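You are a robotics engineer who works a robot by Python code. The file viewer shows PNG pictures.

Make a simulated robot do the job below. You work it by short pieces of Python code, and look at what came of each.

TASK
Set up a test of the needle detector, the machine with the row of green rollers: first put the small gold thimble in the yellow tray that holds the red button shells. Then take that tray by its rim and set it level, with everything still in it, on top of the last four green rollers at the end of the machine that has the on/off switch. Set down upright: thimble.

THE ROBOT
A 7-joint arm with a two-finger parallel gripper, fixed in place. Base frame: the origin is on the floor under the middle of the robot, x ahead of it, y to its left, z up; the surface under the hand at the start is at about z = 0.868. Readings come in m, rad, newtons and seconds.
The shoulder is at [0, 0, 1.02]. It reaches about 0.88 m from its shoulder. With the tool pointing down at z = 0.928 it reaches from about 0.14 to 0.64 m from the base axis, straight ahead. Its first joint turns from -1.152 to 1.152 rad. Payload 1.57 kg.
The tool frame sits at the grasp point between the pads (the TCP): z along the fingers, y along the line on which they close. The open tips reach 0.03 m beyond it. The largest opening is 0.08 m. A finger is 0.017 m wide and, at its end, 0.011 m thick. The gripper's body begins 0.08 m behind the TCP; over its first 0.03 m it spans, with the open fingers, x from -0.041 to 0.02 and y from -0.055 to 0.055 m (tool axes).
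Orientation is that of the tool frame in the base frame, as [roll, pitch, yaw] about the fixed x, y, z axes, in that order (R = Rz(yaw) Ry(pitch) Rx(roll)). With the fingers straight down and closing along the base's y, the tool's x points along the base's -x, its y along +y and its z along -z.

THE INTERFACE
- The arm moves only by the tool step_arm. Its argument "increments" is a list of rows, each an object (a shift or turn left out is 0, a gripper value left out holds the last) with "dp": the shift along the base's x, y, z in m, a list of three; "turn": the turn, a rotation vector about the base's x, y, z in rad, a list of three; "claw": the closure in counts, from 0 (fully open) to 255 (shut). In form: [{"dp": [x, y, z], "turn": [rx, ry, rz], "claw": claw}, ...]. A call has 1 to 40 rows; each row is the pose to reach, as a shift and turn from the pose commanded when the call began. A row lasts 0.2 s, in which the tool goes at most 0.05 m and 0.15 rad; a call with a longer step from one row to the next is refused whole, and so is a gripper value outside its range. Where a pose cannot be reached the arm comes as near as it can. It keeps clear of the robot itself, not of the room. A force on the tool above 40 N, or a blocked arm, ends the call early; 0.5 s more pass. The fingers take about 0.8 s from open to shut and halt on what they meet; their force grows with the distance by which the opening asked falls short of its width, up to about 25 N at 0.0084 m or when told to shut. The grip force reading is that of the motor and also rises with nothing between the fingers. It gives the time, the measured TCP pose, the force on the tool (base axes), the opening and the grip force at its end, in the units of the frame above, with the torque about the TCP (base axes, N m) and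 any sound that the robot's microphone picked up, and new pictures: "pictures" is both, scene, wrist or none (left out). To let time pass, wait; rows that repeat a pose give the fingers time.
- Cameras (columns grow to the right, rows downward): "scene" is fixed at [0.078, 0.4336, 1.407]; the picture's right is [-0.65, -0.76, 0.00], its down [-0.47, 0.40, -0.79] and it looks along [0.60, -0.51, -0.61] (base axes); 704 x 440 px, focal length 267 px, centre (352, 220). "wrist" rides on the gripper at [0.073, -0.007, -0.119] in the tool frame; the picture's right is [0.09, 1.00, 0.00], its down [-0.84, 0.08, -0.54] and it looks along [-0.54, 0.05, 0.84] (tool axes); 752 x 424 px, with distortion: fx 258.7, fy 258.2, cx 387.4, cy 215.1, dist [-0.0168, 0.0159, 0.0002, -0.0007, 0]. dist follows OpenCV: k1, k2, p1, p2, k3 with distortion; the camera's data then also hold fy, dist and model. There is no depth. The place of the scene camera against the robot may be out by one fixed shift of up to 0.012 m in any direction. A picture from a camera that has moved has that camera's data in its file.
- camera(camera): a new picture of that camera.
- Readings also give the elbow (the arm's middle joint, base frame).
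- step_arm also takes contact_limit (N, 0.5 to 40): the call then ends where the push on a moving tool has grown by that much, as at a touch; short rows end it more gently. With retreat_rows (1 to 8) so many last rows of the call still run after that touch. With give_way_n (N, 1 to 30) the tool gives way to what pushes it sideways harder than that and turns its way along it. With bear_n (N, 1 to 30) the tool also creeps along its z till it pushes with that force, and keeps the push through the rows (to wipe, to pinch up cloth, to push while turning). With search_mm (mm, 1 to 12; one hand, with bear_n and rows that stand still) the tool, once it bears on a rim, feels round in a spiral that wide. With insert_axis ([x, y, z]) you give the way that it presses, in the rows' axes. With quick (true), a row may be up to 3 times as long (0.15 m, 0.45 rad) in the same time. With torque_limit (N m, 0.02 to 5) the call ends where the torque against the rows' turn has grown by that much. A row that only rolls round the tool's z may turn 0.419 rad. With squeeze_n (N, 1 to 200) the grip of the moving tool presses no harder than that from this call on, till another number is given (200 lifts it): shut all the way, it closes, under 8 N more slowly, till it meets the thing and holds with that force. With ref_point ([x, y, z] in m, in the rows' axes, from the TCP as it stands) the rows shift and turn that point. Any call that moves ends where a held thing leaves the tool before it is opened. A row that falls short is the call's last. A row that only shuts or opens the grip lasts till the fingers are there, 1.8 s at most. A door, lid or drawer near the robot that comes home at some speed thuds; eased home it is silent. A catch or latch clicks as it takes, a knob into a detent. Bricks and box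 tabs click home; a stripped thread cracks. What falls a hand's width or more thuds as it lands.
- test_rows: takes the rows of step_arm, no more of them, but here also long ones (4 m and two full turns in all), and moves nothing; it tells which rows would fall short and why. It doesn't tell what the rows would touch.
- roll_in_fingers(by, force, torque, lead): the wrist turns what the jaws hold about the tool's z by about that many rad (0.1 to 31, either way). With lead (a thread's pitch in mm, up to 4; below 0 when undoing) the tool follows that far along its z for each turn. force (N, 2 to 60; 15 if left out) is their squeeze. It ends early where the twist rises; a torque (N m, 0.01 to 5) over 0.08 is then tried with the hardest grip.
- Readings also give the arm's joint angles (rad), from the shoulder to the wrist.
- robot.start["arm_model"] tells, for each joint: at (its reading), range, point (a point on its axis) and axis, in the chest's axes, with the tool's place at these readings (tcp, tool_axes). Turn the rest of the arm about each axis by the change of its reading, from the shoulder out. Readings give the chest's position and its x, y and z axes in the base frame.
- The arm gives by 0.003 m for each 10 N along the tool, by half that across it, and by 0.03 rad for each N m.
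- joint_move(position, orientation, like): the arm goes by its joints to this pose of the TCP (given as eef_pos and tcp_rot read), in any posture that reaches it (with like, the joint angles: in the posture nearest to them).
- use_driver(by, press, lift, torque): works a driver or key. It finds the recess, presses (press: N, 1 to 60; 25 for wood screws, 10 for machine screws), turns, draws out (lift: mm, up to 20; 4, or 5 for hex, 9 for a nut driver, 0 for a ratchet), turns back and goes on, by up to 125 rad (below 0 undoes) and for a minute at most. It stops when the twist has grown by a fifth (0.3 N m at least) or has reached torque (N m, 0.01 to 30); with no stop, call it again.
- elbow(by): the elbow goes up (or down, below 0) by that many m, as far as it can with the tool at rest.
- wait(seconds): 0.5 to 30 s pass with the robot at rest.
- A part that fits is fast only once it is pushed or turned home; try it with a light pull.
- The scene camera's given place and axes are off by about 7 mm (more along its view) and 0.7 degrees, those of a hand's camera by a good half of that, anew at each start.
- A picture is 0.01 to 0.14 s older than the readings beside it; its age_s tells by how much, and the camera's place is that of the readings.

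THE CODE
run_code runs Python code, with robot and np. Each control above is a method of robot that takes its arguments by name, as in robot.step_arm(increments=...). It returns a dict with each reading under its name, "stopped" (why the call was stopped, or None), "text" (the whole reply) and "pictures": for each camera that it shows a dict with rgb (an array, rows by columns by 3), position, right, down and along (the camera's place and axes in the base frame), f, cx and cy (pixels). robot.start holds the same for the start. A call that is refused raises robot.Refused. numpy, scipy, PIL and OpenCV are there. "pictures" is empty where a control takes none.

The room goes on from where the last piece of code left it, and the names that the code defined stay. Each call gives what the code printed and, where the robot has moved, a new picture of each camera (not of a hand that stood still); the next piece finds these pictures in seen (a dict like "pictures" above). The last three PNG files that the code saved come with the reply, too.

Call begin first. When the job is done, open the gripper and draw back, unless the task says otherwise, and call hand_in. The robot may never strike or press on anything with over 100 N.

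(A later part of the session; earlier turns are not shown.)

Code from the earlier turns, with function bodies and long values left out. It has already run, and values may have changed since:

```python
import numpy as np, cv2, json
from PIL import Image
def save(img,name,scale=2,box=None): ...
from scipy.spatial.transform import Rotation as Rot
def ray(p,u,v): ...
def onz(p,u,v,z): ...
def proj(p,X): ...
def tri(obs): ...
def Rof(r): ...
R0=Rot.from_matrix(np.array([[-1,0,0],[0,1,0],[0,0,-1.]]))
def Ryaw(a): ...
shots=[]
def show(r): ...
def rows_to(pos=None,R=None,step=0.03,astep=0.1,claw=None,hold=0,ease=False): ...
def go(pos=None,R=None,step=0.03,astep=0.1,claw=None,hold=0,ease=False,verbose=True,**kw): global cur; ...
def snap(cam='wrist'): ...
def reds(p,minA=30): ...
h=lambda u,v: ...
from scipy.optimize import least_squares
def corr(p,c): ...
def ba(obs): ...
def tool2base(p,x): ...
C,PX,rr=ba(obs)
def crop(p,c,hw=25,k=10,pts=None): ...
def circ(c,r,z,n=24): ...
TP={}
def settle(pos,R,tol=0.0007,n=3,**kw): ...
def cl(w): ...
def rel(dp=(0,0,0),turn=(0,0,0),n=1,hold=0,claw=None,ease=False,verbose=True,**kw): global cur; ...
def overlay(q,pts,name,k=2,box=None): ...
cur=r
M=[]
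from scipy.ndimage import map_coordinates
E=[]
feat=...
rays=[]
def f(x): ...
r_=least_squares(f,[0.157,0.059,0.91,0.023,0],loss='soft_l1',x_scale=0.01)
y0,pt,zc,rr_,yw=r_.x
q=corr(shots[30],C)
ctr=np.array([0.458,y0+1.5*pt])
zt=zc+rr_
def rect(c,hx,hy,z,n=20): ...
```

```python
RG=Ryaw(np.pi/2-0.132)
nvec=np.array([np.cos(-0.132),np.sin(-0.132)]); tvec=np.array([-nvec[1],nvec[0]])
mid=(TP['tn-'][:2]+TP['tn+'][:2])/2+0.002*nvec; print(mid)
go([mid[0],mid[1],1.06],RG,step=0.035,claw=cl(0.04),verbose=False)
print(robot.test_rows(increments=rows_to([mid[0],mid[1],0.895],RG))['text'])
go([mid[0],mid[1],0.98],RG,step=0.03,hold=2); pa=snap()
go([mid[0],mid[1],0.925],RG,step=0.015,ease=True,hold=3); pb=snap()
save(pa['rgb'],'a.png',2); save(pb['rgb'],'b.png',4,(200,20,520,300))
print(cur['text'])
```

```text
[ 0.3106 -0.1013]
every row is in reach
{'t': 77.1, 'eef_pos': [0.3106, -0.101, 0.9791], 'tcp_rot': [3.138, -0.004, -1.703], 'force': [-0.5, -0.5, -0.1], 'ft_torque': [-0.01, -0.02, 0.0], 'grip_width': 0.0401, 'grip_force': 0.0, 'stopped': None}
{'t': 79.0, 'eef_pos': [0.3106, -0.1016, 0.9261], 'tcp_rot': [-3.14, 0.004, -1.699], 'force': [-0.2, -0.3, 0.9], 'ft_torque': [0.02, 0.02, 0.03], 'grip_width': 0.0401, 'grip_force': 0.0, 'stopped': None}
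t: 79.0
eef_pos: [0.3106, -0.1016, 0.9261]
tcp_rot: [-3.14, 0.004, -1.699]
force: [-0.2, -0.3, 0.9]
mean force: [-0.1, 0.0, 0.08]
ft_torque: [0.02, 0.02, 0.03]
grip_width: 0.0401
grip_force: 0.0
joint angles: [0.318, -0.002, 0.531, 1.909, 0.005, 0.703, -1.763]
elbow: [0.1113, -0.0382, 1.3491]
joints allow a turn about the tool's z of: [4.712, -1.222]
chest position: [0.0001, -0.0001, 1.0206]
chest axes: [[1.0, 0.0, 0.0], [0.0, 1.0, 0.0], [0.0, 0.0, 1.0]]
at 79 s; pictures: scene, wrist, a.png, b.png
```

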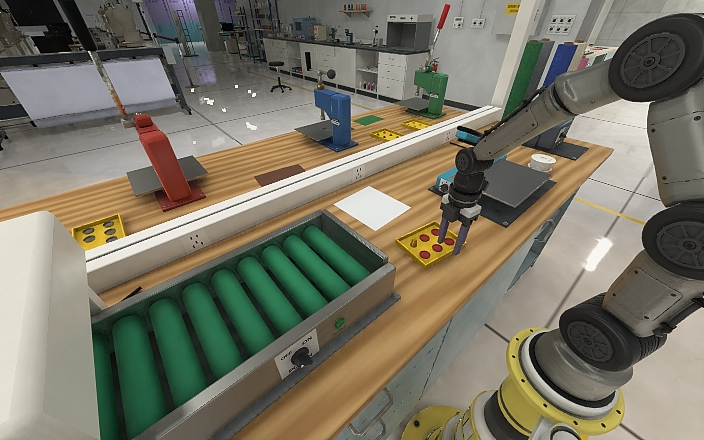

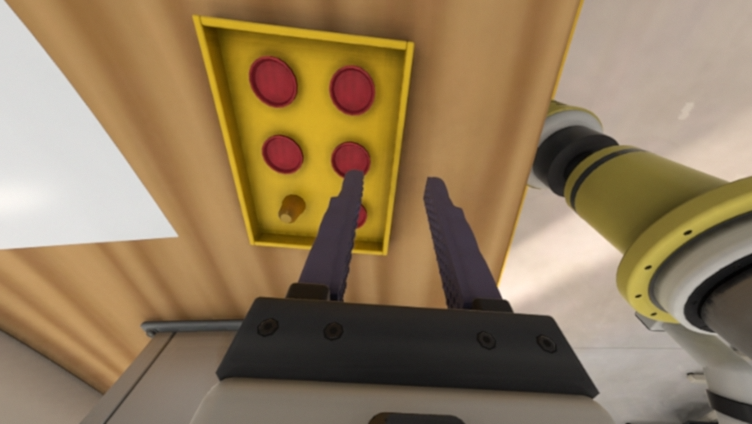

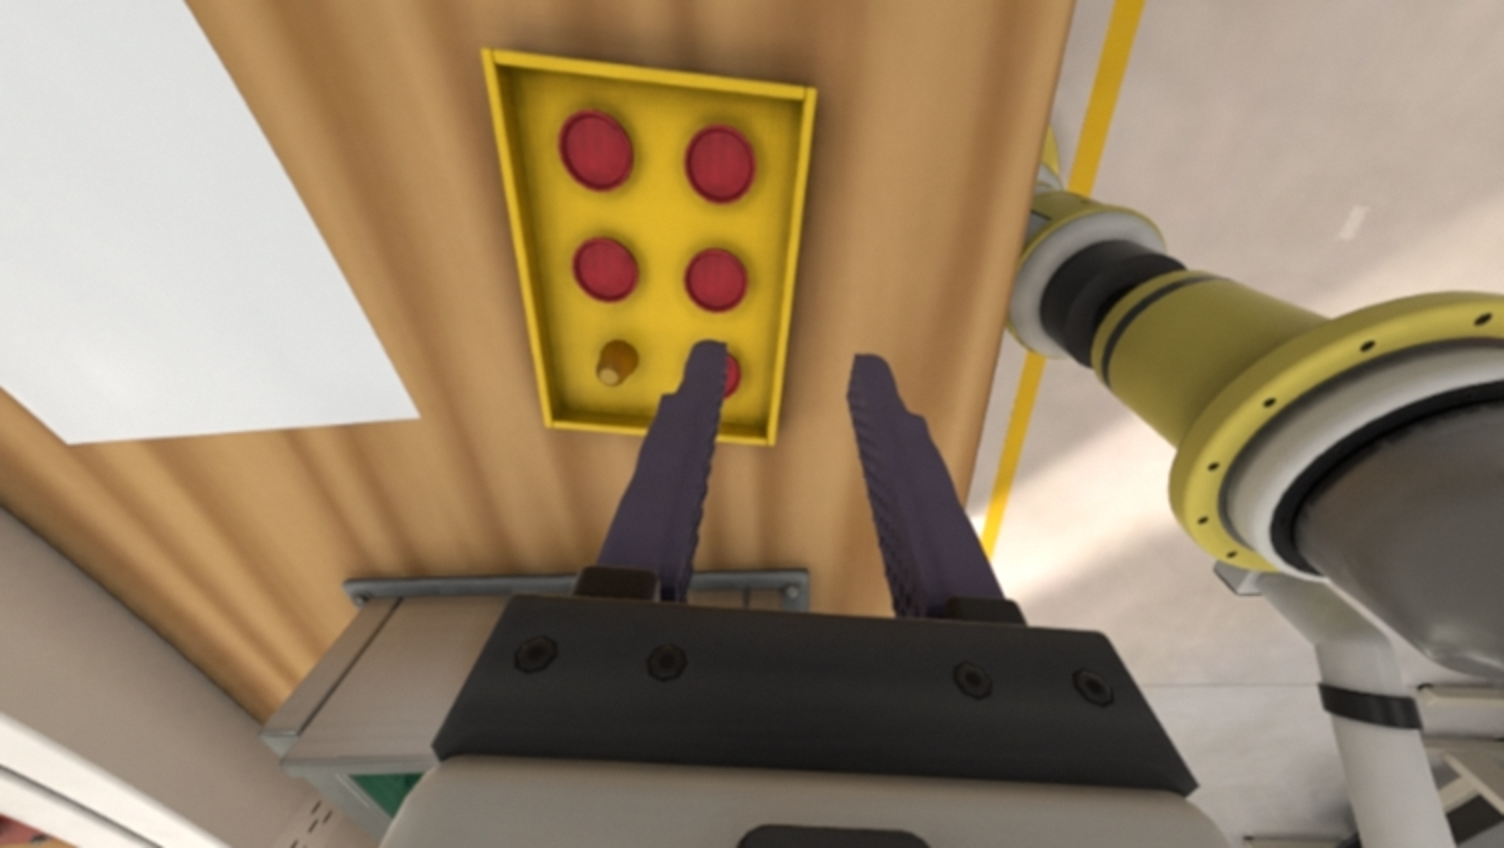

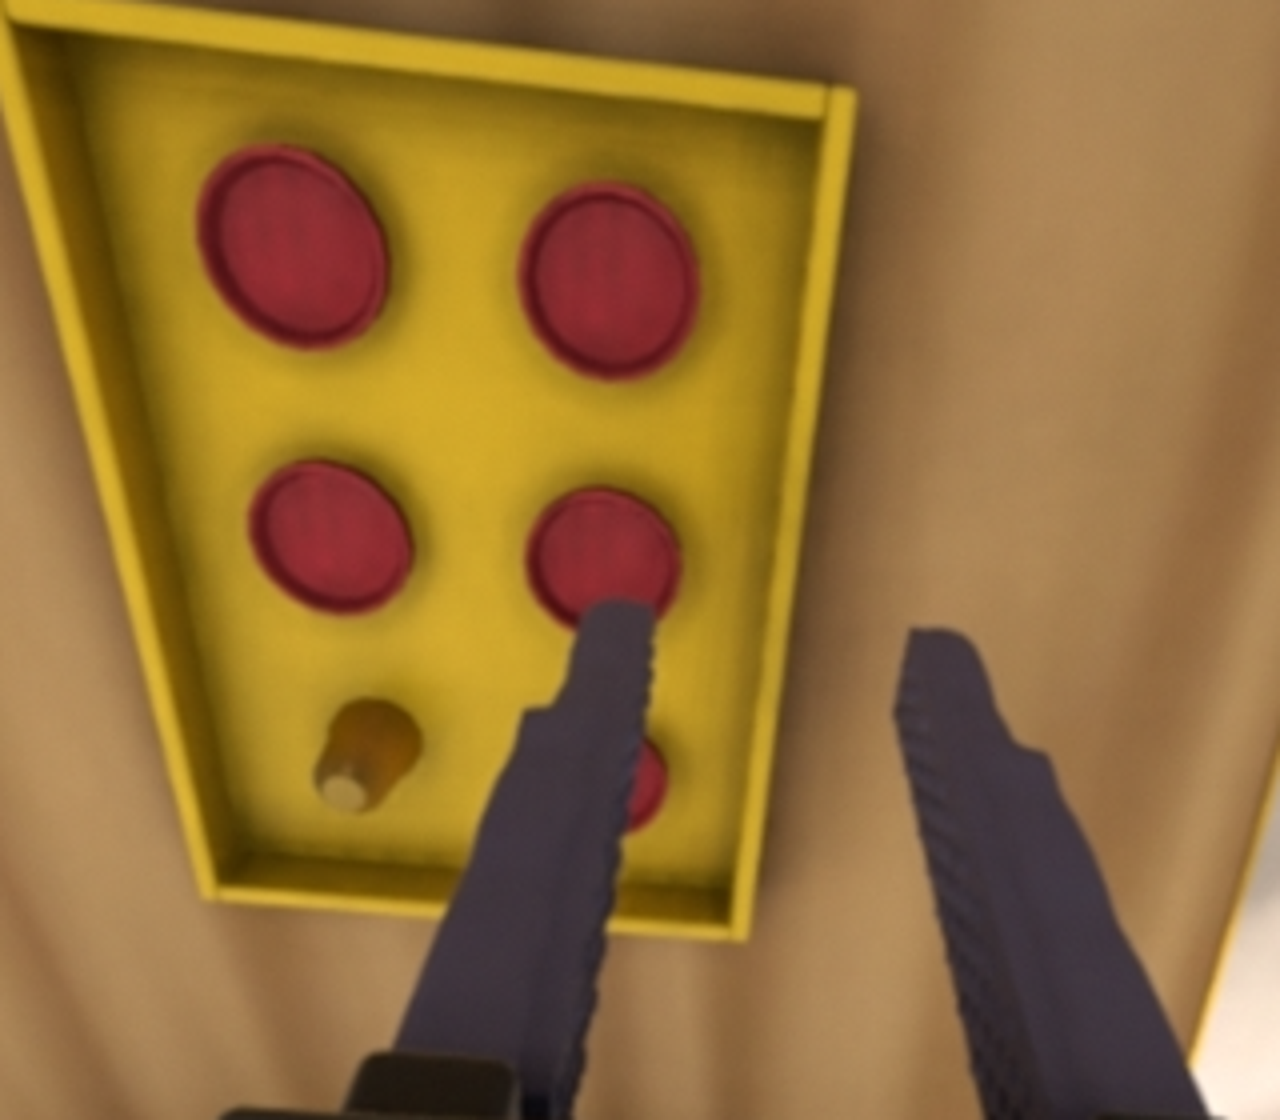

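```python
qb=corr(pb,C); qa=corr(pa,C)
b4=lambda u,v:(200+u/4-0.5,20+v/4-0.5)
def totool(p,X): return Rot.from_euler('xyz',p['rot']).inv().apply(np.array(X)-p['tcp'])
for nm,ub,ua in [('n- outer',b4(856,88),h(817,89)),('n+ outer',b4(748,941),h(774,445)),('f+ outer',b4(200,899),h(547,427)),('f- outer',(192,14.5),h(481,47))]:
    X,e=tri([(qb,*ub),(qa,*ua)]); print(nm,X,e,onz(qb,*ub,0.871),totool(pb,onz(qb,*ub,0.871)))
for nm,ub,z in [('n- inner',b4(825,87),0.871),('n+ inner',b4(729,940),0.871),('shellB edge',b4(683,565),0.863),('shellB edge2',b4(526,560),0.863)]:
    print(nm,totool(pb,onz(qb,*ub,z)))
```

```text
n- outer [ 0.2965 -0.1786  0.8583] [0.0002, 0.0002] [ 0.2975 -0.1786  0.871 ] [0.0783 0.0033 0.0548]
n+ outer [ 0.3188 -0.0213  0.8712] [0.0, 0.0] [ 0.3188 -0.0211  0.871 ] [-0.0806  0.0023  0.0554]
f+ outer [ 0.4351 -0.0384  0.8735] [0.0007, 0.0007] [ 0.4375 -0.0369  0.871 ] [-0.0801 -0.1175  0.0556]
f- outer [ 0.416  -0.1945  0.8704] [0.0, 0.0] [ 0.4156 -0.1944  0.871 ] [ 0.0789 -0.1159  0.055 ]
n- inner [ 0.078  -0.0011  0.0548]
n+ inner [-0.0808 -0.0019  0.0554]
shellB edge [ 0.0028 -0.0173  0.0631]
shellB edge2 [ 0.0011 -0.0461  0.0632]
at 79 s; pictures: none, as the robot has not moved
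```

```python
rel((-0.0008,0.0005,0),claw=cl(0.0115),hold=3)
rel((0,0,-0.016),n=6,hold=2,ease=True)
p=snap(); save(p['rgb'],'a.png',6,(310,110,470,260))
```

```text
{'t': 82.0, 'eef_pos': [0.3115, -0.1012, 0.9265], 'tcp_rot': [-3.14, 0.004, -1.701], 'force': [-0.2, 0.3, 0.4], 'ft_torque': [-0.02, 0.04, 0.0], 'grip_width': 0.0131, 'grip_force': 0.1, 'stopped': None}
{'t': 83.7, 'eef_pos': [0.3107, -0.1023, 0.9105], 'tcp_rot': [-3.14, 0.004, -1.701], 'force': [-0.8, -0.3, 0.0], 'ft_torque': [0.01, 0.01, -0.02], 'grip_width': 0.0131, 'grip_force': 0.1, 'stopped': None}
at 84 s; pictures: scene, wrist, a.png
```

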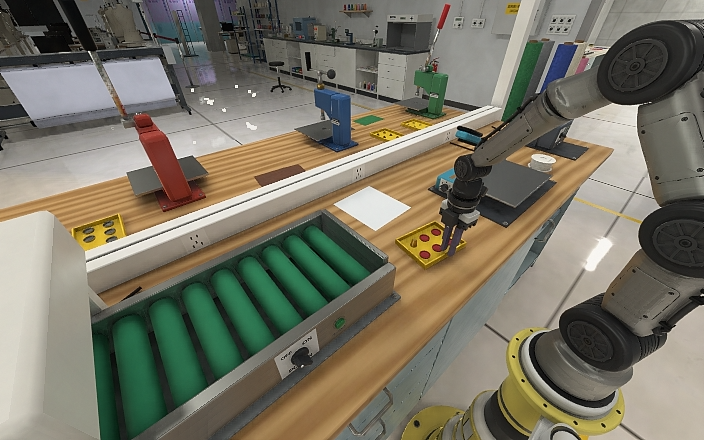

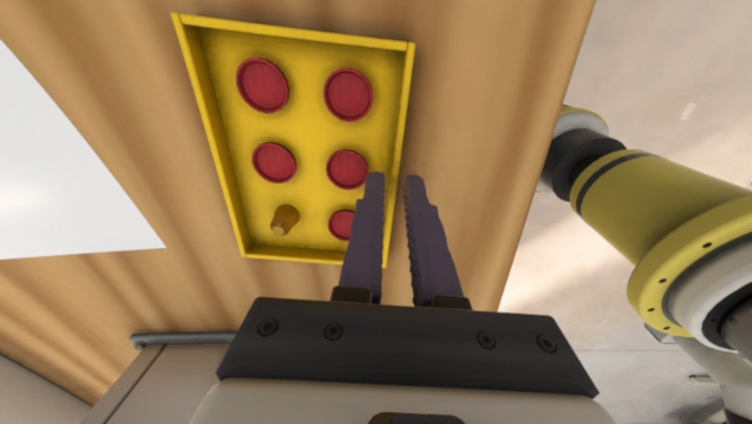

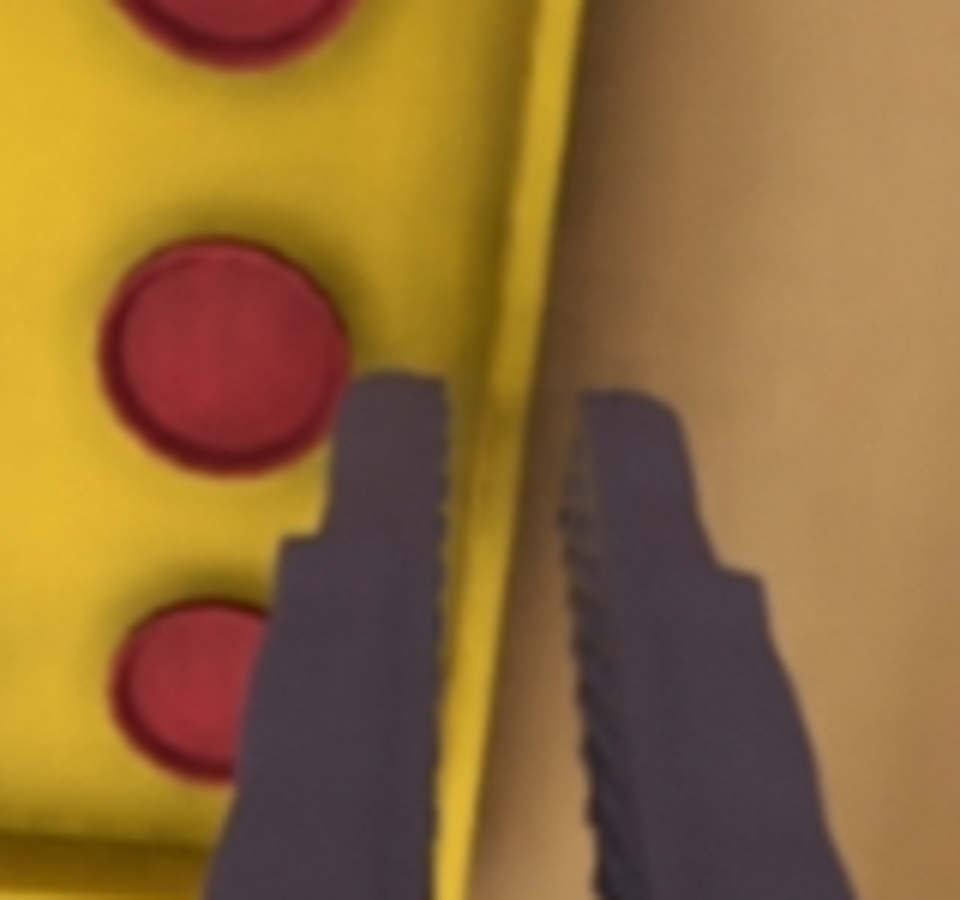

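```python
rel(claw=cl(0.008),hold=3)
p=snap()
z=cur['eef_pos'][2]
rel((0,0.0004,0.8965-z),n=12,hold=2,contact_limit=3)
p4=snap()
Image.fromarray(np.hstack([crop(p,(385,185),60,6),crop(p4,(385,185),60,6)])).save('a.png')
```

```text
{'t': 85.1, 'eef_pos': [0.3107, -0.1023, 0.9105], 'tcp_rot': [-3.14, 0.004, -1.701], 'force': [0.1, -0.1, 0.3], 'ft_torque': [-0.02, 0.01, 0.0], 'grip_width': 0.0102, 'grip_force': 0.0, 'stopped': None}
{'t': 88.1, 'eef_pos': [0.3103, -0.1019, 0.8963], 'tcp_rot': [-3.14, 0.004, -1.701], 'force': [0.4, -0.2, -0.2], 'ft_torque': [-0.02, 0.03, 0.02], 'grip_width': 0.0086, 'grip_force': 0.1, 'stopped': None}
at 88 s; pictures: scene, wrist, a.png
```

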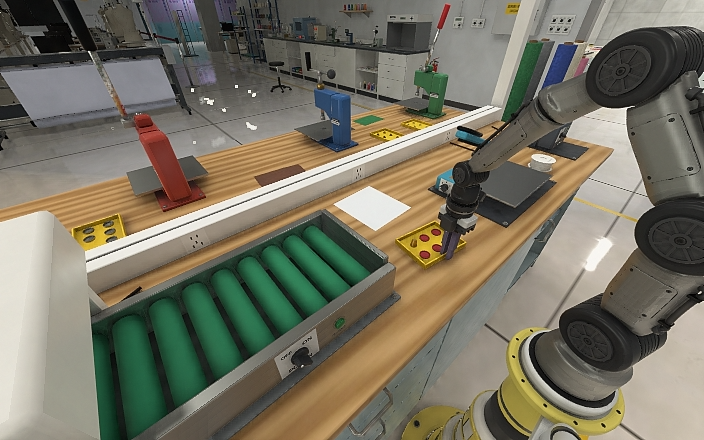

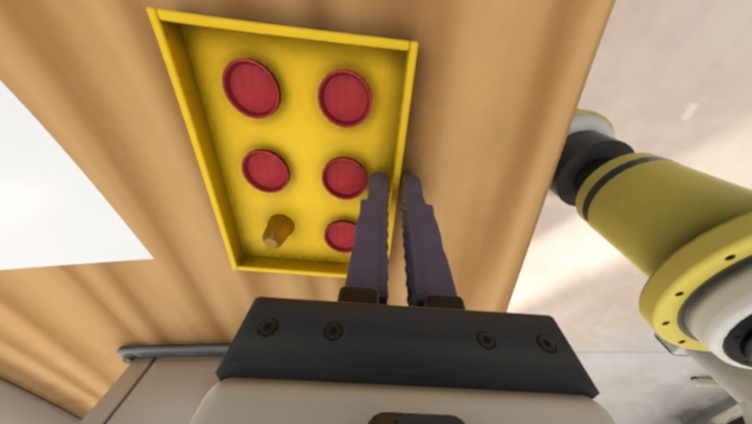

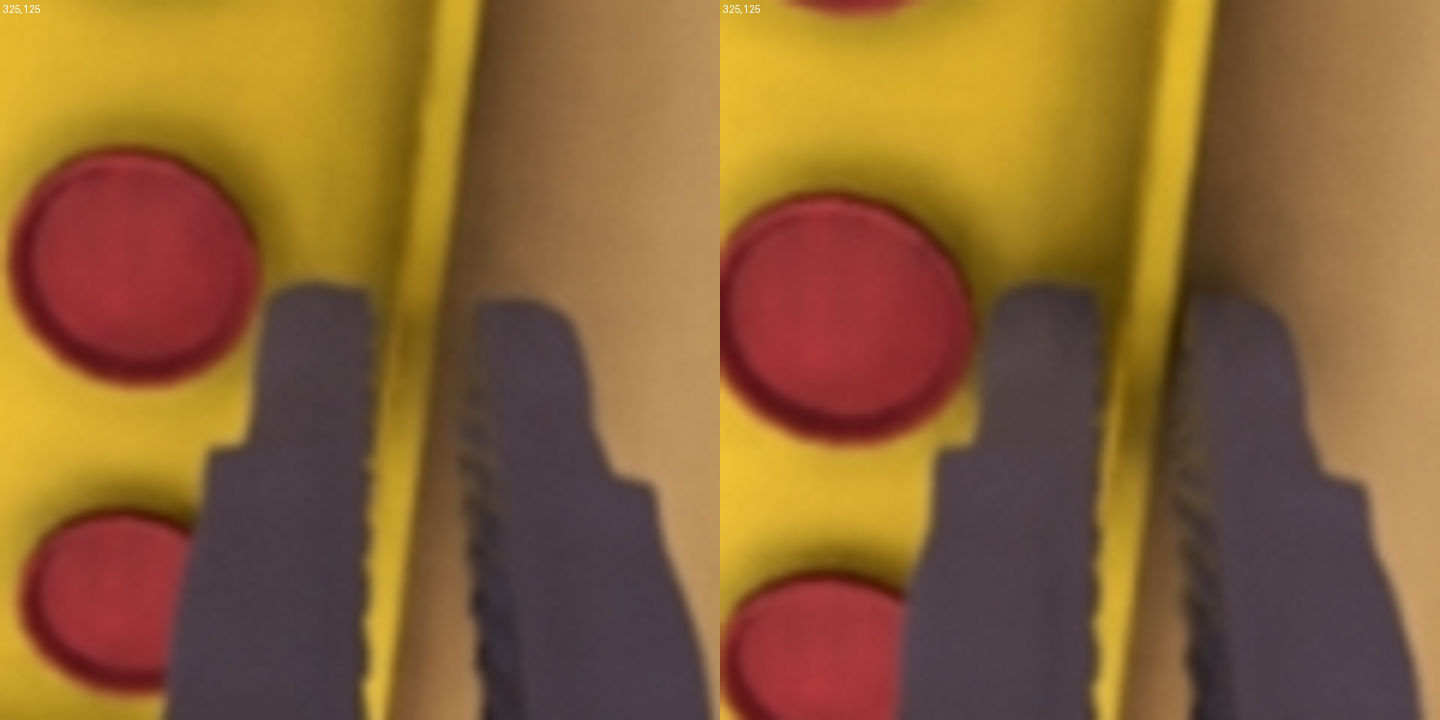

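```python
rel((0,0,-0.0006),hold=2,verbose=False)
rel(claw=255,hold=6,squeeze_n=200)
r=robot.wait(seconds=1.5); cur=r; print(r['text'])
pg=snap(); print([(float(a),float(b),c) for a,b,c in reds(pg)])
rel((0,0,0.015),n=10,hold=2,ease=True)
r=robot.wait(seconds=1.5); cur=r; print(r['text'])
ph=snap(); print([(float(a),float(b),c) for a,b,c in reds(ph)])
Image.fromarray(np.hstack([cv2.resize(x['rgb'][0:300,130:450],None,fx=2.3,fy=2.3,interpolation=cv2.INTER_CUBIC) for x in (pg,ph)])).save('a.png')
save(snap('scene')['rgb'],'b.png',8,(385,205,505,285))
```

```text
{'t': 90.6, 'eef_pos': [0.3104, -0.1019, 0.8961], 'tcp_rot': [-3.14, 0.004, -1.701], 'force': [-0.3, -0.2, -0.1], 'ft_torque': [-0.17, 0.04, 0.0], 'grip_width': 0.0034, 'grip_force': 25.4, 'stopped': None}
t: 92.1
eef_pos: [0.3104, -0.1019, 0.8961]
tcp_rot: [-3.14, 0.004, -1.701]
force: [-1.0, -0.2, 0.0]
mean force: [-0.17, 0.06, 0.4]
ft_torque: [0.17, -0.02, 0.04]
grip_width: 0.0034
grip_force: 25.0
joint angles: [0.318, 0.037, 0.581, 1.913, 0.005, 0.611, -1.763]
elbow: [0.1313, -0.0454, 1.3378]
chest position: [0.0001, -0.0001, 1.0206]
chest axes: [[1.0, 0.0, 0.0], [0.0, 1.0, 0.0], [0.0, 0.0, 1.0]]
[(252.28, 87.98, 2130), (345.53, 97.38, 2011), (266.8, 170.01, 1225), (345.45, 176.5, 1143), (343.54, 234.63, 698)]
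{'t': 94.6, 'eef_pos': [0.3115, -0.1011, 0.9121], 'tcp_rot': [3.141, 0.004, -1.701], 'force': [-0.1, 0.8, -1.4], 'ft_torque': [0.0, 0.08, 0.0], 'grip_width': 0.0034, 'grip_force': 24.5, 'stopped': None}
t: 96.1
eef_pos: [0.3115, -0.1011, 0.9119]
tcp_rot: [3.141, 0.004, -1.701]
force: [0.8, 0.1, -0.9]
mean force: [-0.07, 0.15, -1.17]
ft_torque: [0.01, 0.04, -0.02]
grip_width: 0.0034
grip_force: 25.9
joint angles: [0.318, 0.019, 0.555, 1.909, 0.005, 0.66, -1.761]
elbow: [0.1214, -0.0405, 1.3422]
chest position: [0.0001, -0.0001, 1.0206]
chest axes: [[1.0, 0.0, 0.0], [0.0, 1.0, 0.0], [0.0, 0.0, 1.0]]
[(252.57, 87.9, 2169), (345.37, 97.44, 2029), (266.28, 170.03, 1296), (345.29, 176.31, 1159), (343.72, 234.79, 729)]
at 96 s; pictures: scene, wrist, a.png, b.png
```

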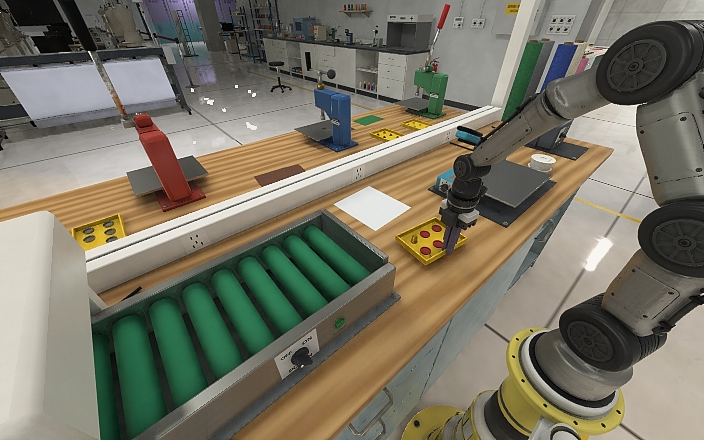

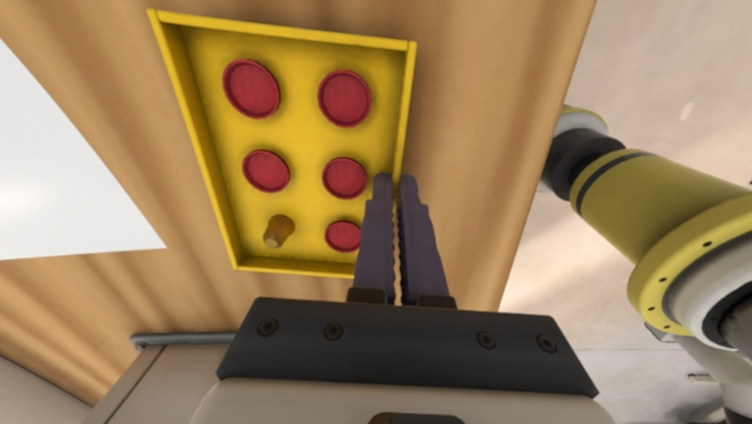

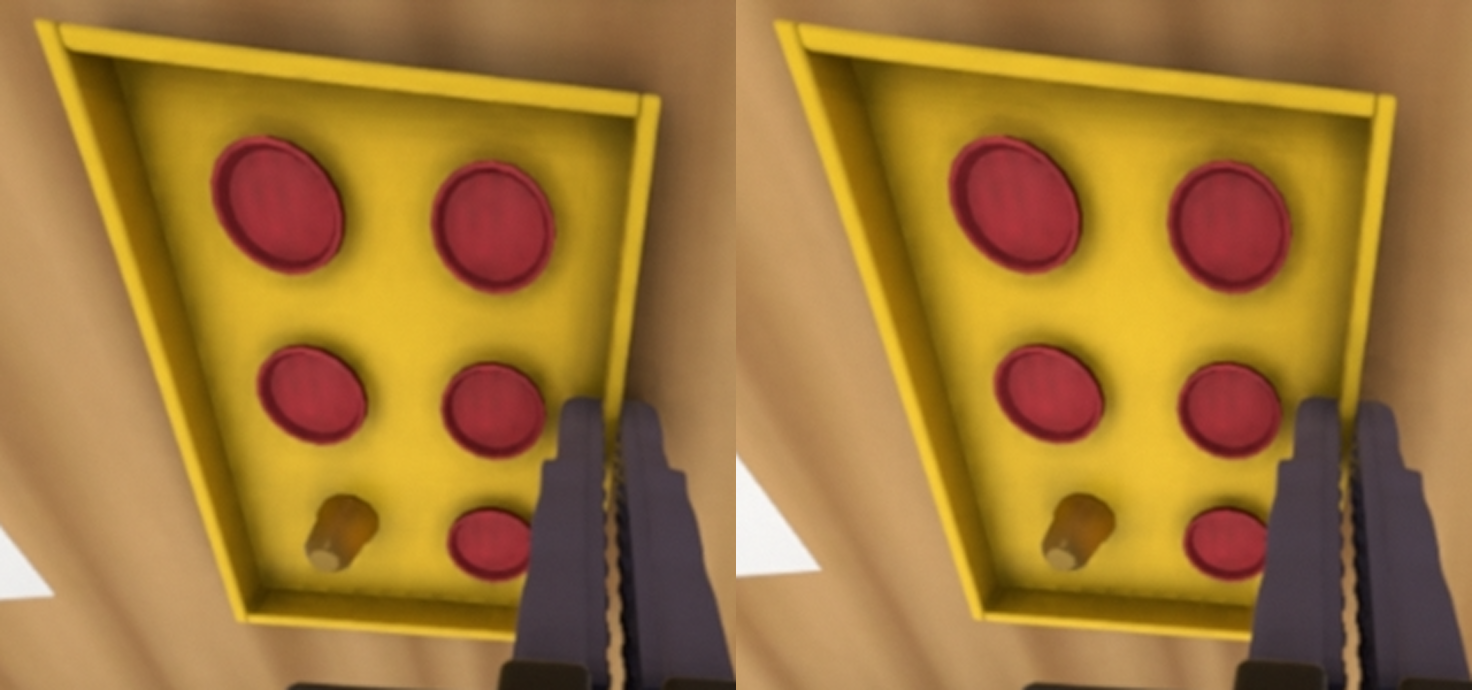

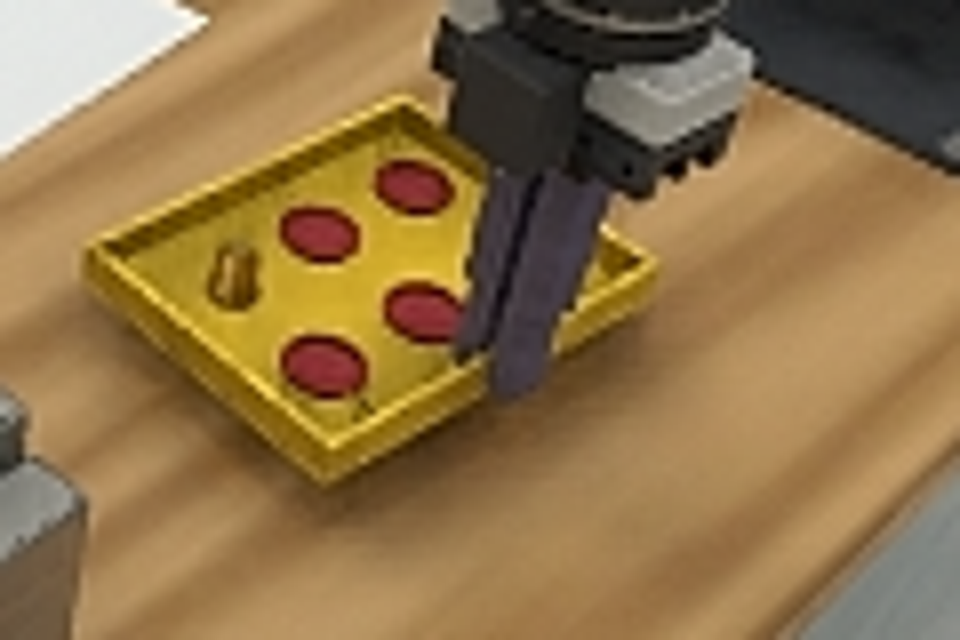

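```python
RP=Ryaw(np.pi/2)
z=cur['eef_pos'][2]
rel((0,0,1.05-z),n=20,hold=1,ease=True)
p=snap(); print([(float(a),float(b),c) for a,b,c in reds(p)])
dp=np.array([0.400,0.245,1.05])-np.array(cur['eef_pos'])
print(robot.test_rows(increments=rows_to([0.400,0.245,1.05],RP))['text'])
rel(dp,(0,0,0.130),n=36,hold=2,ease=True)
p=snap(); print([(float(a),float(b),c) for a,b,c in reds(p)])
save(p['rgb'],'a.png',2)
print(cur['text'])
```

```text
{'t': 100.4, 'eef_pos': [0.3103, -0.1014, 1.0497], 'tcp_rot': [3.141, 0.004, -1.701], 'force': [0.1, -0.2, -1.6], 'ft_torque': [0.02, 0.08, -0.01], 'grip_width': 0.0034, 'grip_force': 24.6, 'stopped': None}
[(252.4, 87.36, 2175), (345.61, 97.2, 1998), (266.73, 169.59, 1236), (345.15, 176.02, 1133), (343.43, 234.44, 700), (30.73, 351.75, 393), (13.82, 391.1, 766)]
every row is in reach
{'t': 108.1, 'eef_pos': [0.3997, 0.2465, 1.0498], 'tcp_rot': [3.141, 0.003, -1.573], 'force': [0.4, 0.8, -1.2], 'ft_torque': [-0.01, 0.08, 0.0], 'grip_width': 0.0034, 'grip_force': 25.0, 'stopped': None}
[(252.23, 88.04, 2272), (345.45, 97.83, 2119), (266.18, 170.25, 1350), (345.52, 176.82, 1215), (343.69, 235.13, 760)]
t: 108.1
eef_pos: [0.3997, 0.2465, 1.0498]
tcp_rot: [3.141, 0.003, -1.573]
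force: [0.4, 0.8, -1.2]
mean force: [-0.21, 0.24, -1.41]
ft_torque: [-0.01, 0.08, 0.0]
grip_width: 0.0034
grip_force: 25.0
joint angles: [-0.55, 0.333, 0.237, 1.321, 0.002, 1.25, -1.019]
elbow: [0.1562, 0.0932, 1.3357]
joints allow a turn about the tool's z of: [4.014, -1.92]
chest position: [0.0001, -0.0001, 1.0206]
chest axes: [[1.0, 0.0, 0.0], [0.0, 1.0, 0.0], [0.0, 0.0, 1.0]]
at 108 s; pictures: scene, wrist, a.png
```

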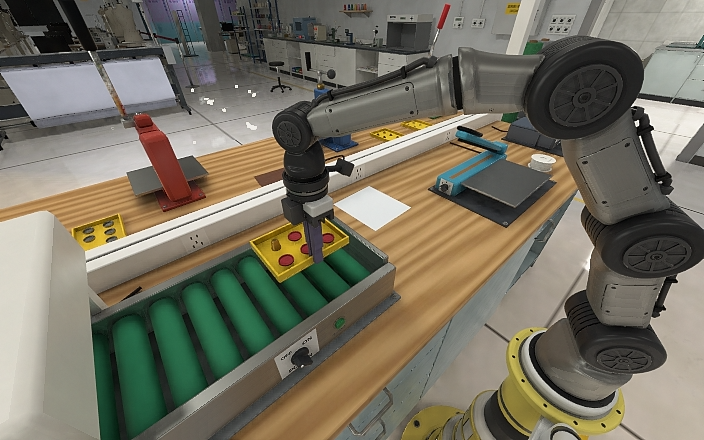

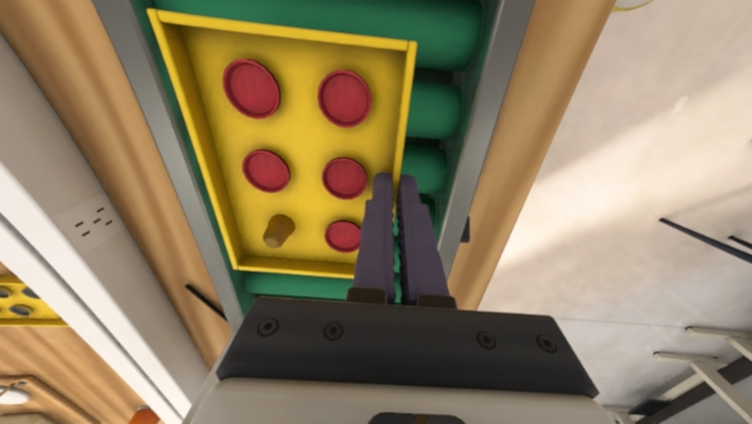

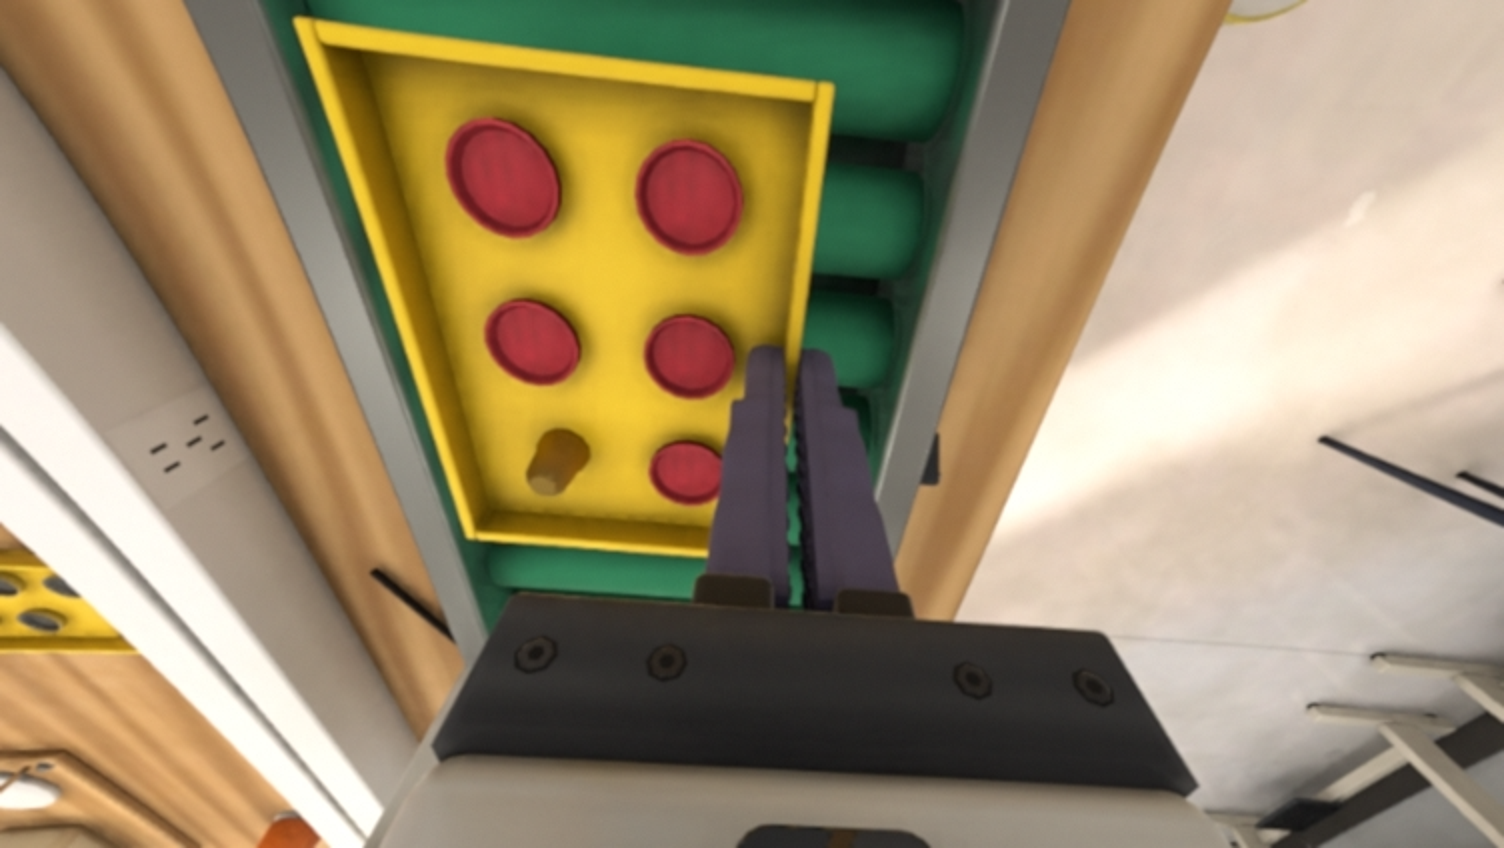

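```python
z=cur['eef_pos'][2]
rel((0.0003,-0.0012,0.995-z),n=14,hold=2,ease=True)
p=snap(); save(p['rgb'],'a.png',2)
z=cur['eef_pos'][2]
rel((0,0,0.972-z),n=30,contact_limit=2.2,verbose=False)
r=robot.wait(seconds=1.0); cur=r; print(r['text'])
p=snap(); save(p['rgb'],'b.png',2); print([(float(a),float(b),c) for a,b,c in reds(p)])
save(snap('scene')['rgb'],'c.png',6,(220,190,420,330))
```

```text
{'t': 111.4, 'eef_pos': [0.4021, 0.2448, 0.9945], 'tcp_rot': [3.14, 0.003, -1.573], 'force': [-0.2, -0.1, -1.6], 'ft_torque': [-0.02, 0.08, -0.02], 'grip_width': 0.0034, 'grip_force': 25.0, 'stopped': None}
STOPPED t: 116.2
eef_pos: [0.4015, 0.244, 0.9799]
tcp_rot: [-3.141, 0.003, -1.571]
force: [0.7, -0.2, 0.7]
ft_torque: [0.03, -0.02, 0.03]
grip_width: 0.0034
grip_force: 24.5
joint angles: [-0.545, 0.349, 0.332, 1.405, 0.002, 1.054, -1.025]
elbow: [0.1732, 0.1042, 1.3201]
joints allow a turn about the tool's z of: [4.014, -1.92]
chest position: [0.0001, -0.0001, 1.0206]
chest axes: [[1.0, 0.0, 0.0], [0.0, 1.0, 0.0], [0.0, 0.0, 1.0]]
stopped in row 21: the force on the tool changed by as much as was asked; the commanded pose now lies on the row's line, as far along as the tool got
t: 117.2
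eef_pos: [0.4015, 0.2441, 0.9799]
tcp_rot: [-3.141, 0.003, -1.571]
force: [1.1, 0.2, -0.7]
mean force: [0.0, -0.07, 0.1]
ft_torque: [0.03, -0.01, -0.02]
grip_width: 0.0034
grip_force: 24.9
joint angles: [-0.545, 0.349, 0.332, 1.405, 0.002, 1.054, -1.025]
elbow: [0.1732, 0.1042, 1.3201]
chest position: [0.0001, -0.0001, 1.0206]
chest axes: [[1.0, 0.0, 0.0], [0.0, 1.0, 0.0], [0.0, 0.0, 1.0]]
[(251.0, 88.24, 2366), (344.91, 97.97, 2168), (265.42, 170.98, 1399), (345.18, 177.15, 1235), (343.56, 235.68, 780)]
at 117 s; pictures: scene, wrist, a.png, b.png, c.png
```

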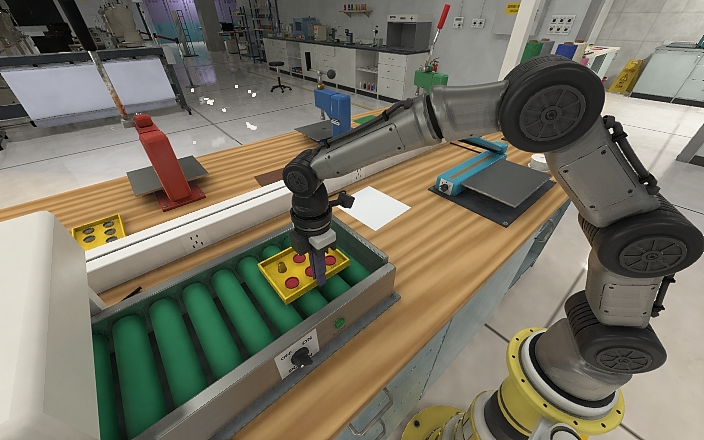

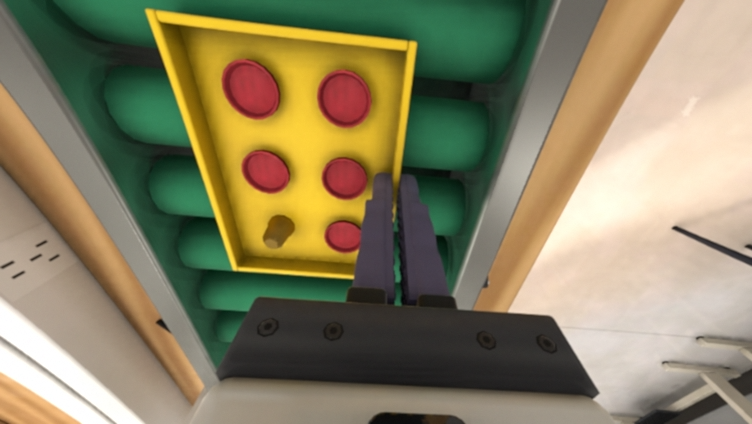

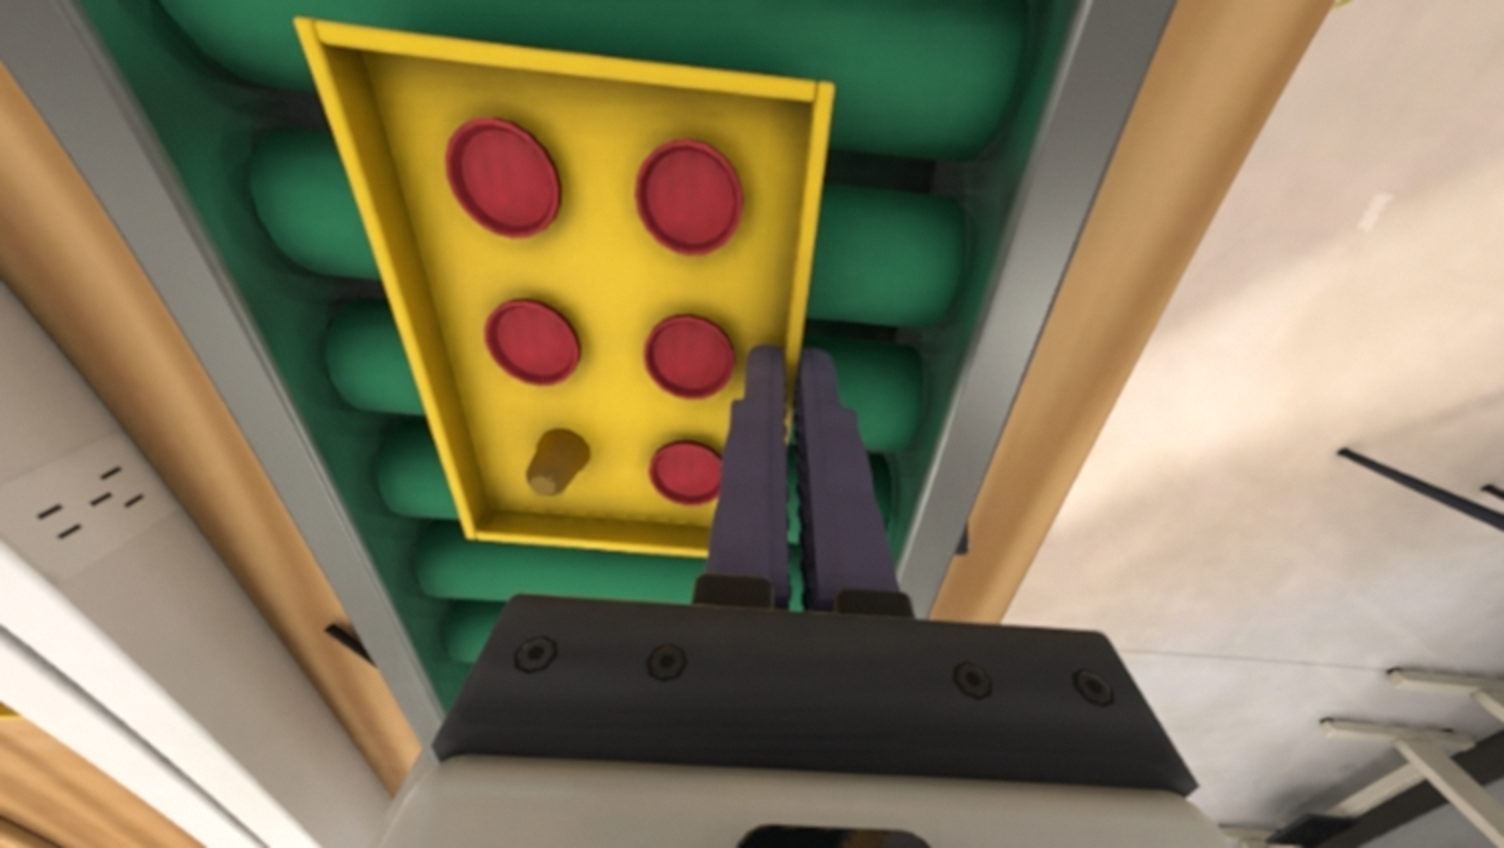

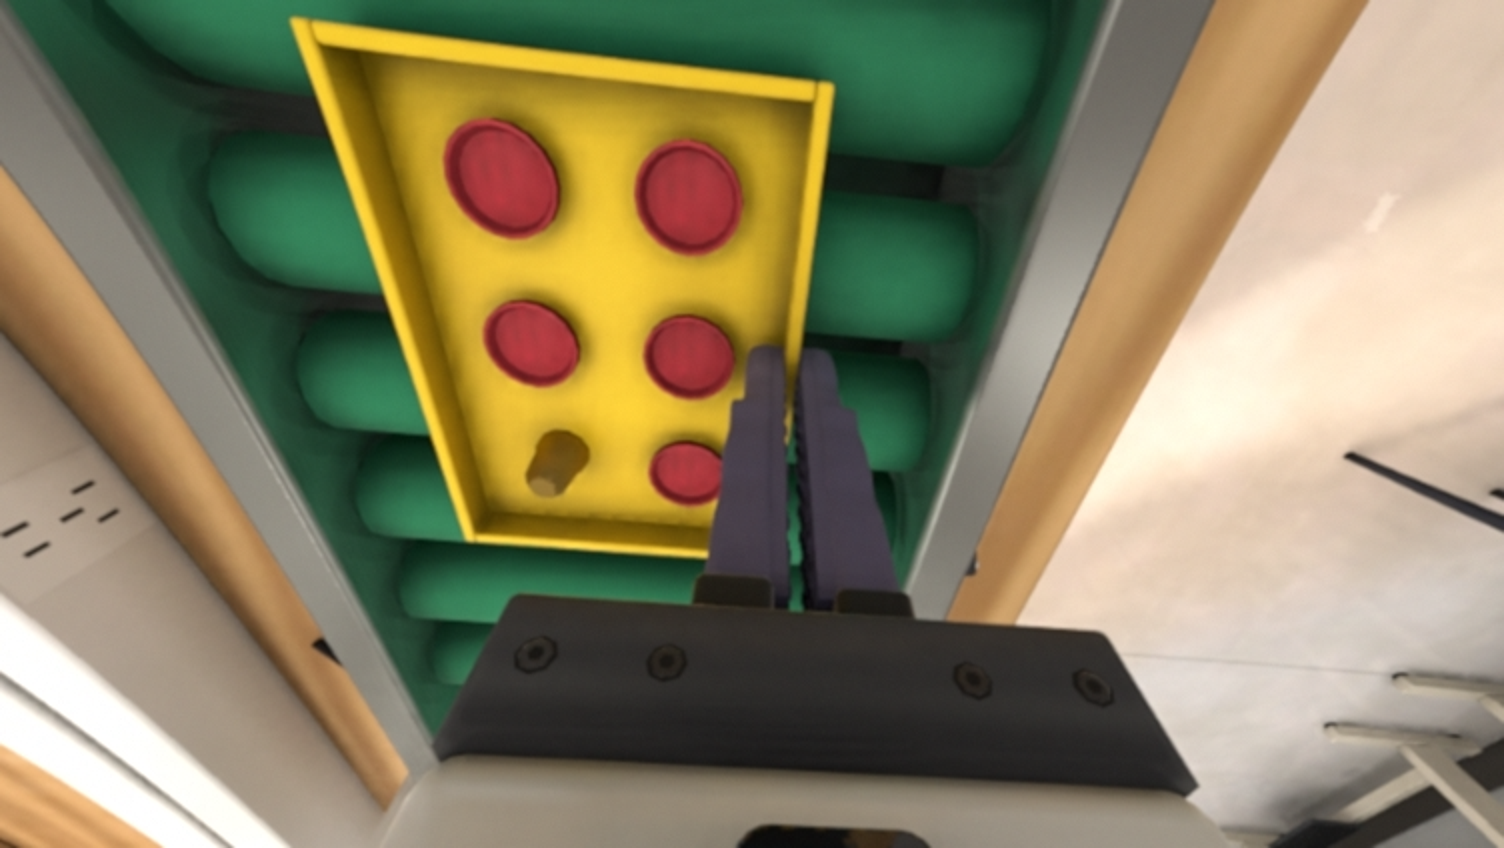

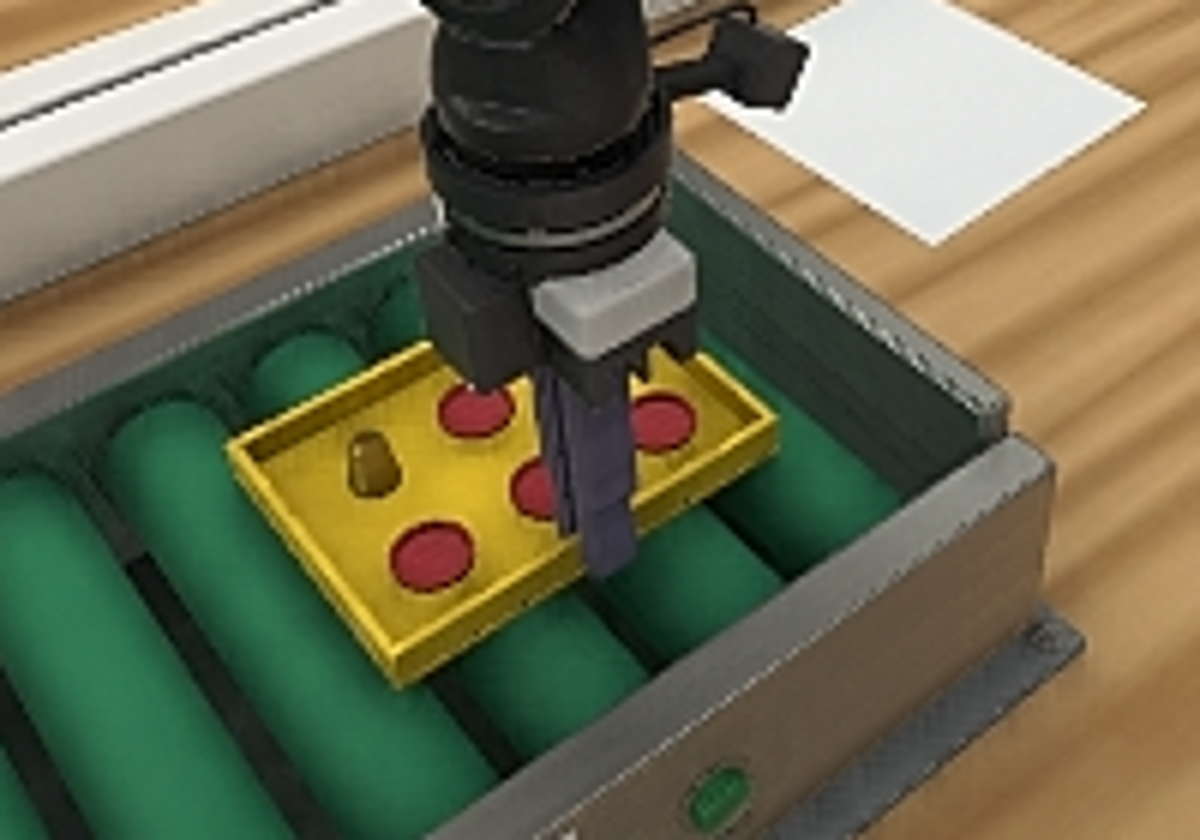

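```python
rel(claw=cl(0.0105),hold=5)
p=snap(); save(p['rgb'],'a.png',4,(130,0,470,300)); print([(float(a),float(b),c) for a,b,c in reds(p)])
if cur['grip_width']>0.008:
    rel((0,0,0.03),n=12,hold=1,ease=True)
    p=snap(); save(p['rgb'],'b.png',2)
```

```text
{'t': 118.7, 'eef_pos': [0.4015, 0.2441, 0.9799], 'tcp_rot': [-3.141, 0.003, -1.571], 'force': [-0.7, -0.2, 0.2], 'ft_torque': [0.02, 0.0, -0.01], 'grip_width': 0.0104, 'grip_force': 0.0, 'stopped': None}
[(252.25, 88.04, 2117), (345.65, 97.59, 1991), (266.6, 170.21, 1246), (340.78, 175.74, 1083), (340.45, 234.23, 546)]
{'t': 121.4, 'eef_pos': [0.402, 0.2433, 1.0106], 'tcp_rot': [-3.141, 0.003, -1.571], 'force': [0.5, 0.3, 0.4], 'ft_torque': [0.01, -0.01, 0.01], 'grip_width': 0.0104, 'grip_force': 0.0, 'stopped': None}
at 121 s; pictures: scene, wrist, a.png, b.png
```

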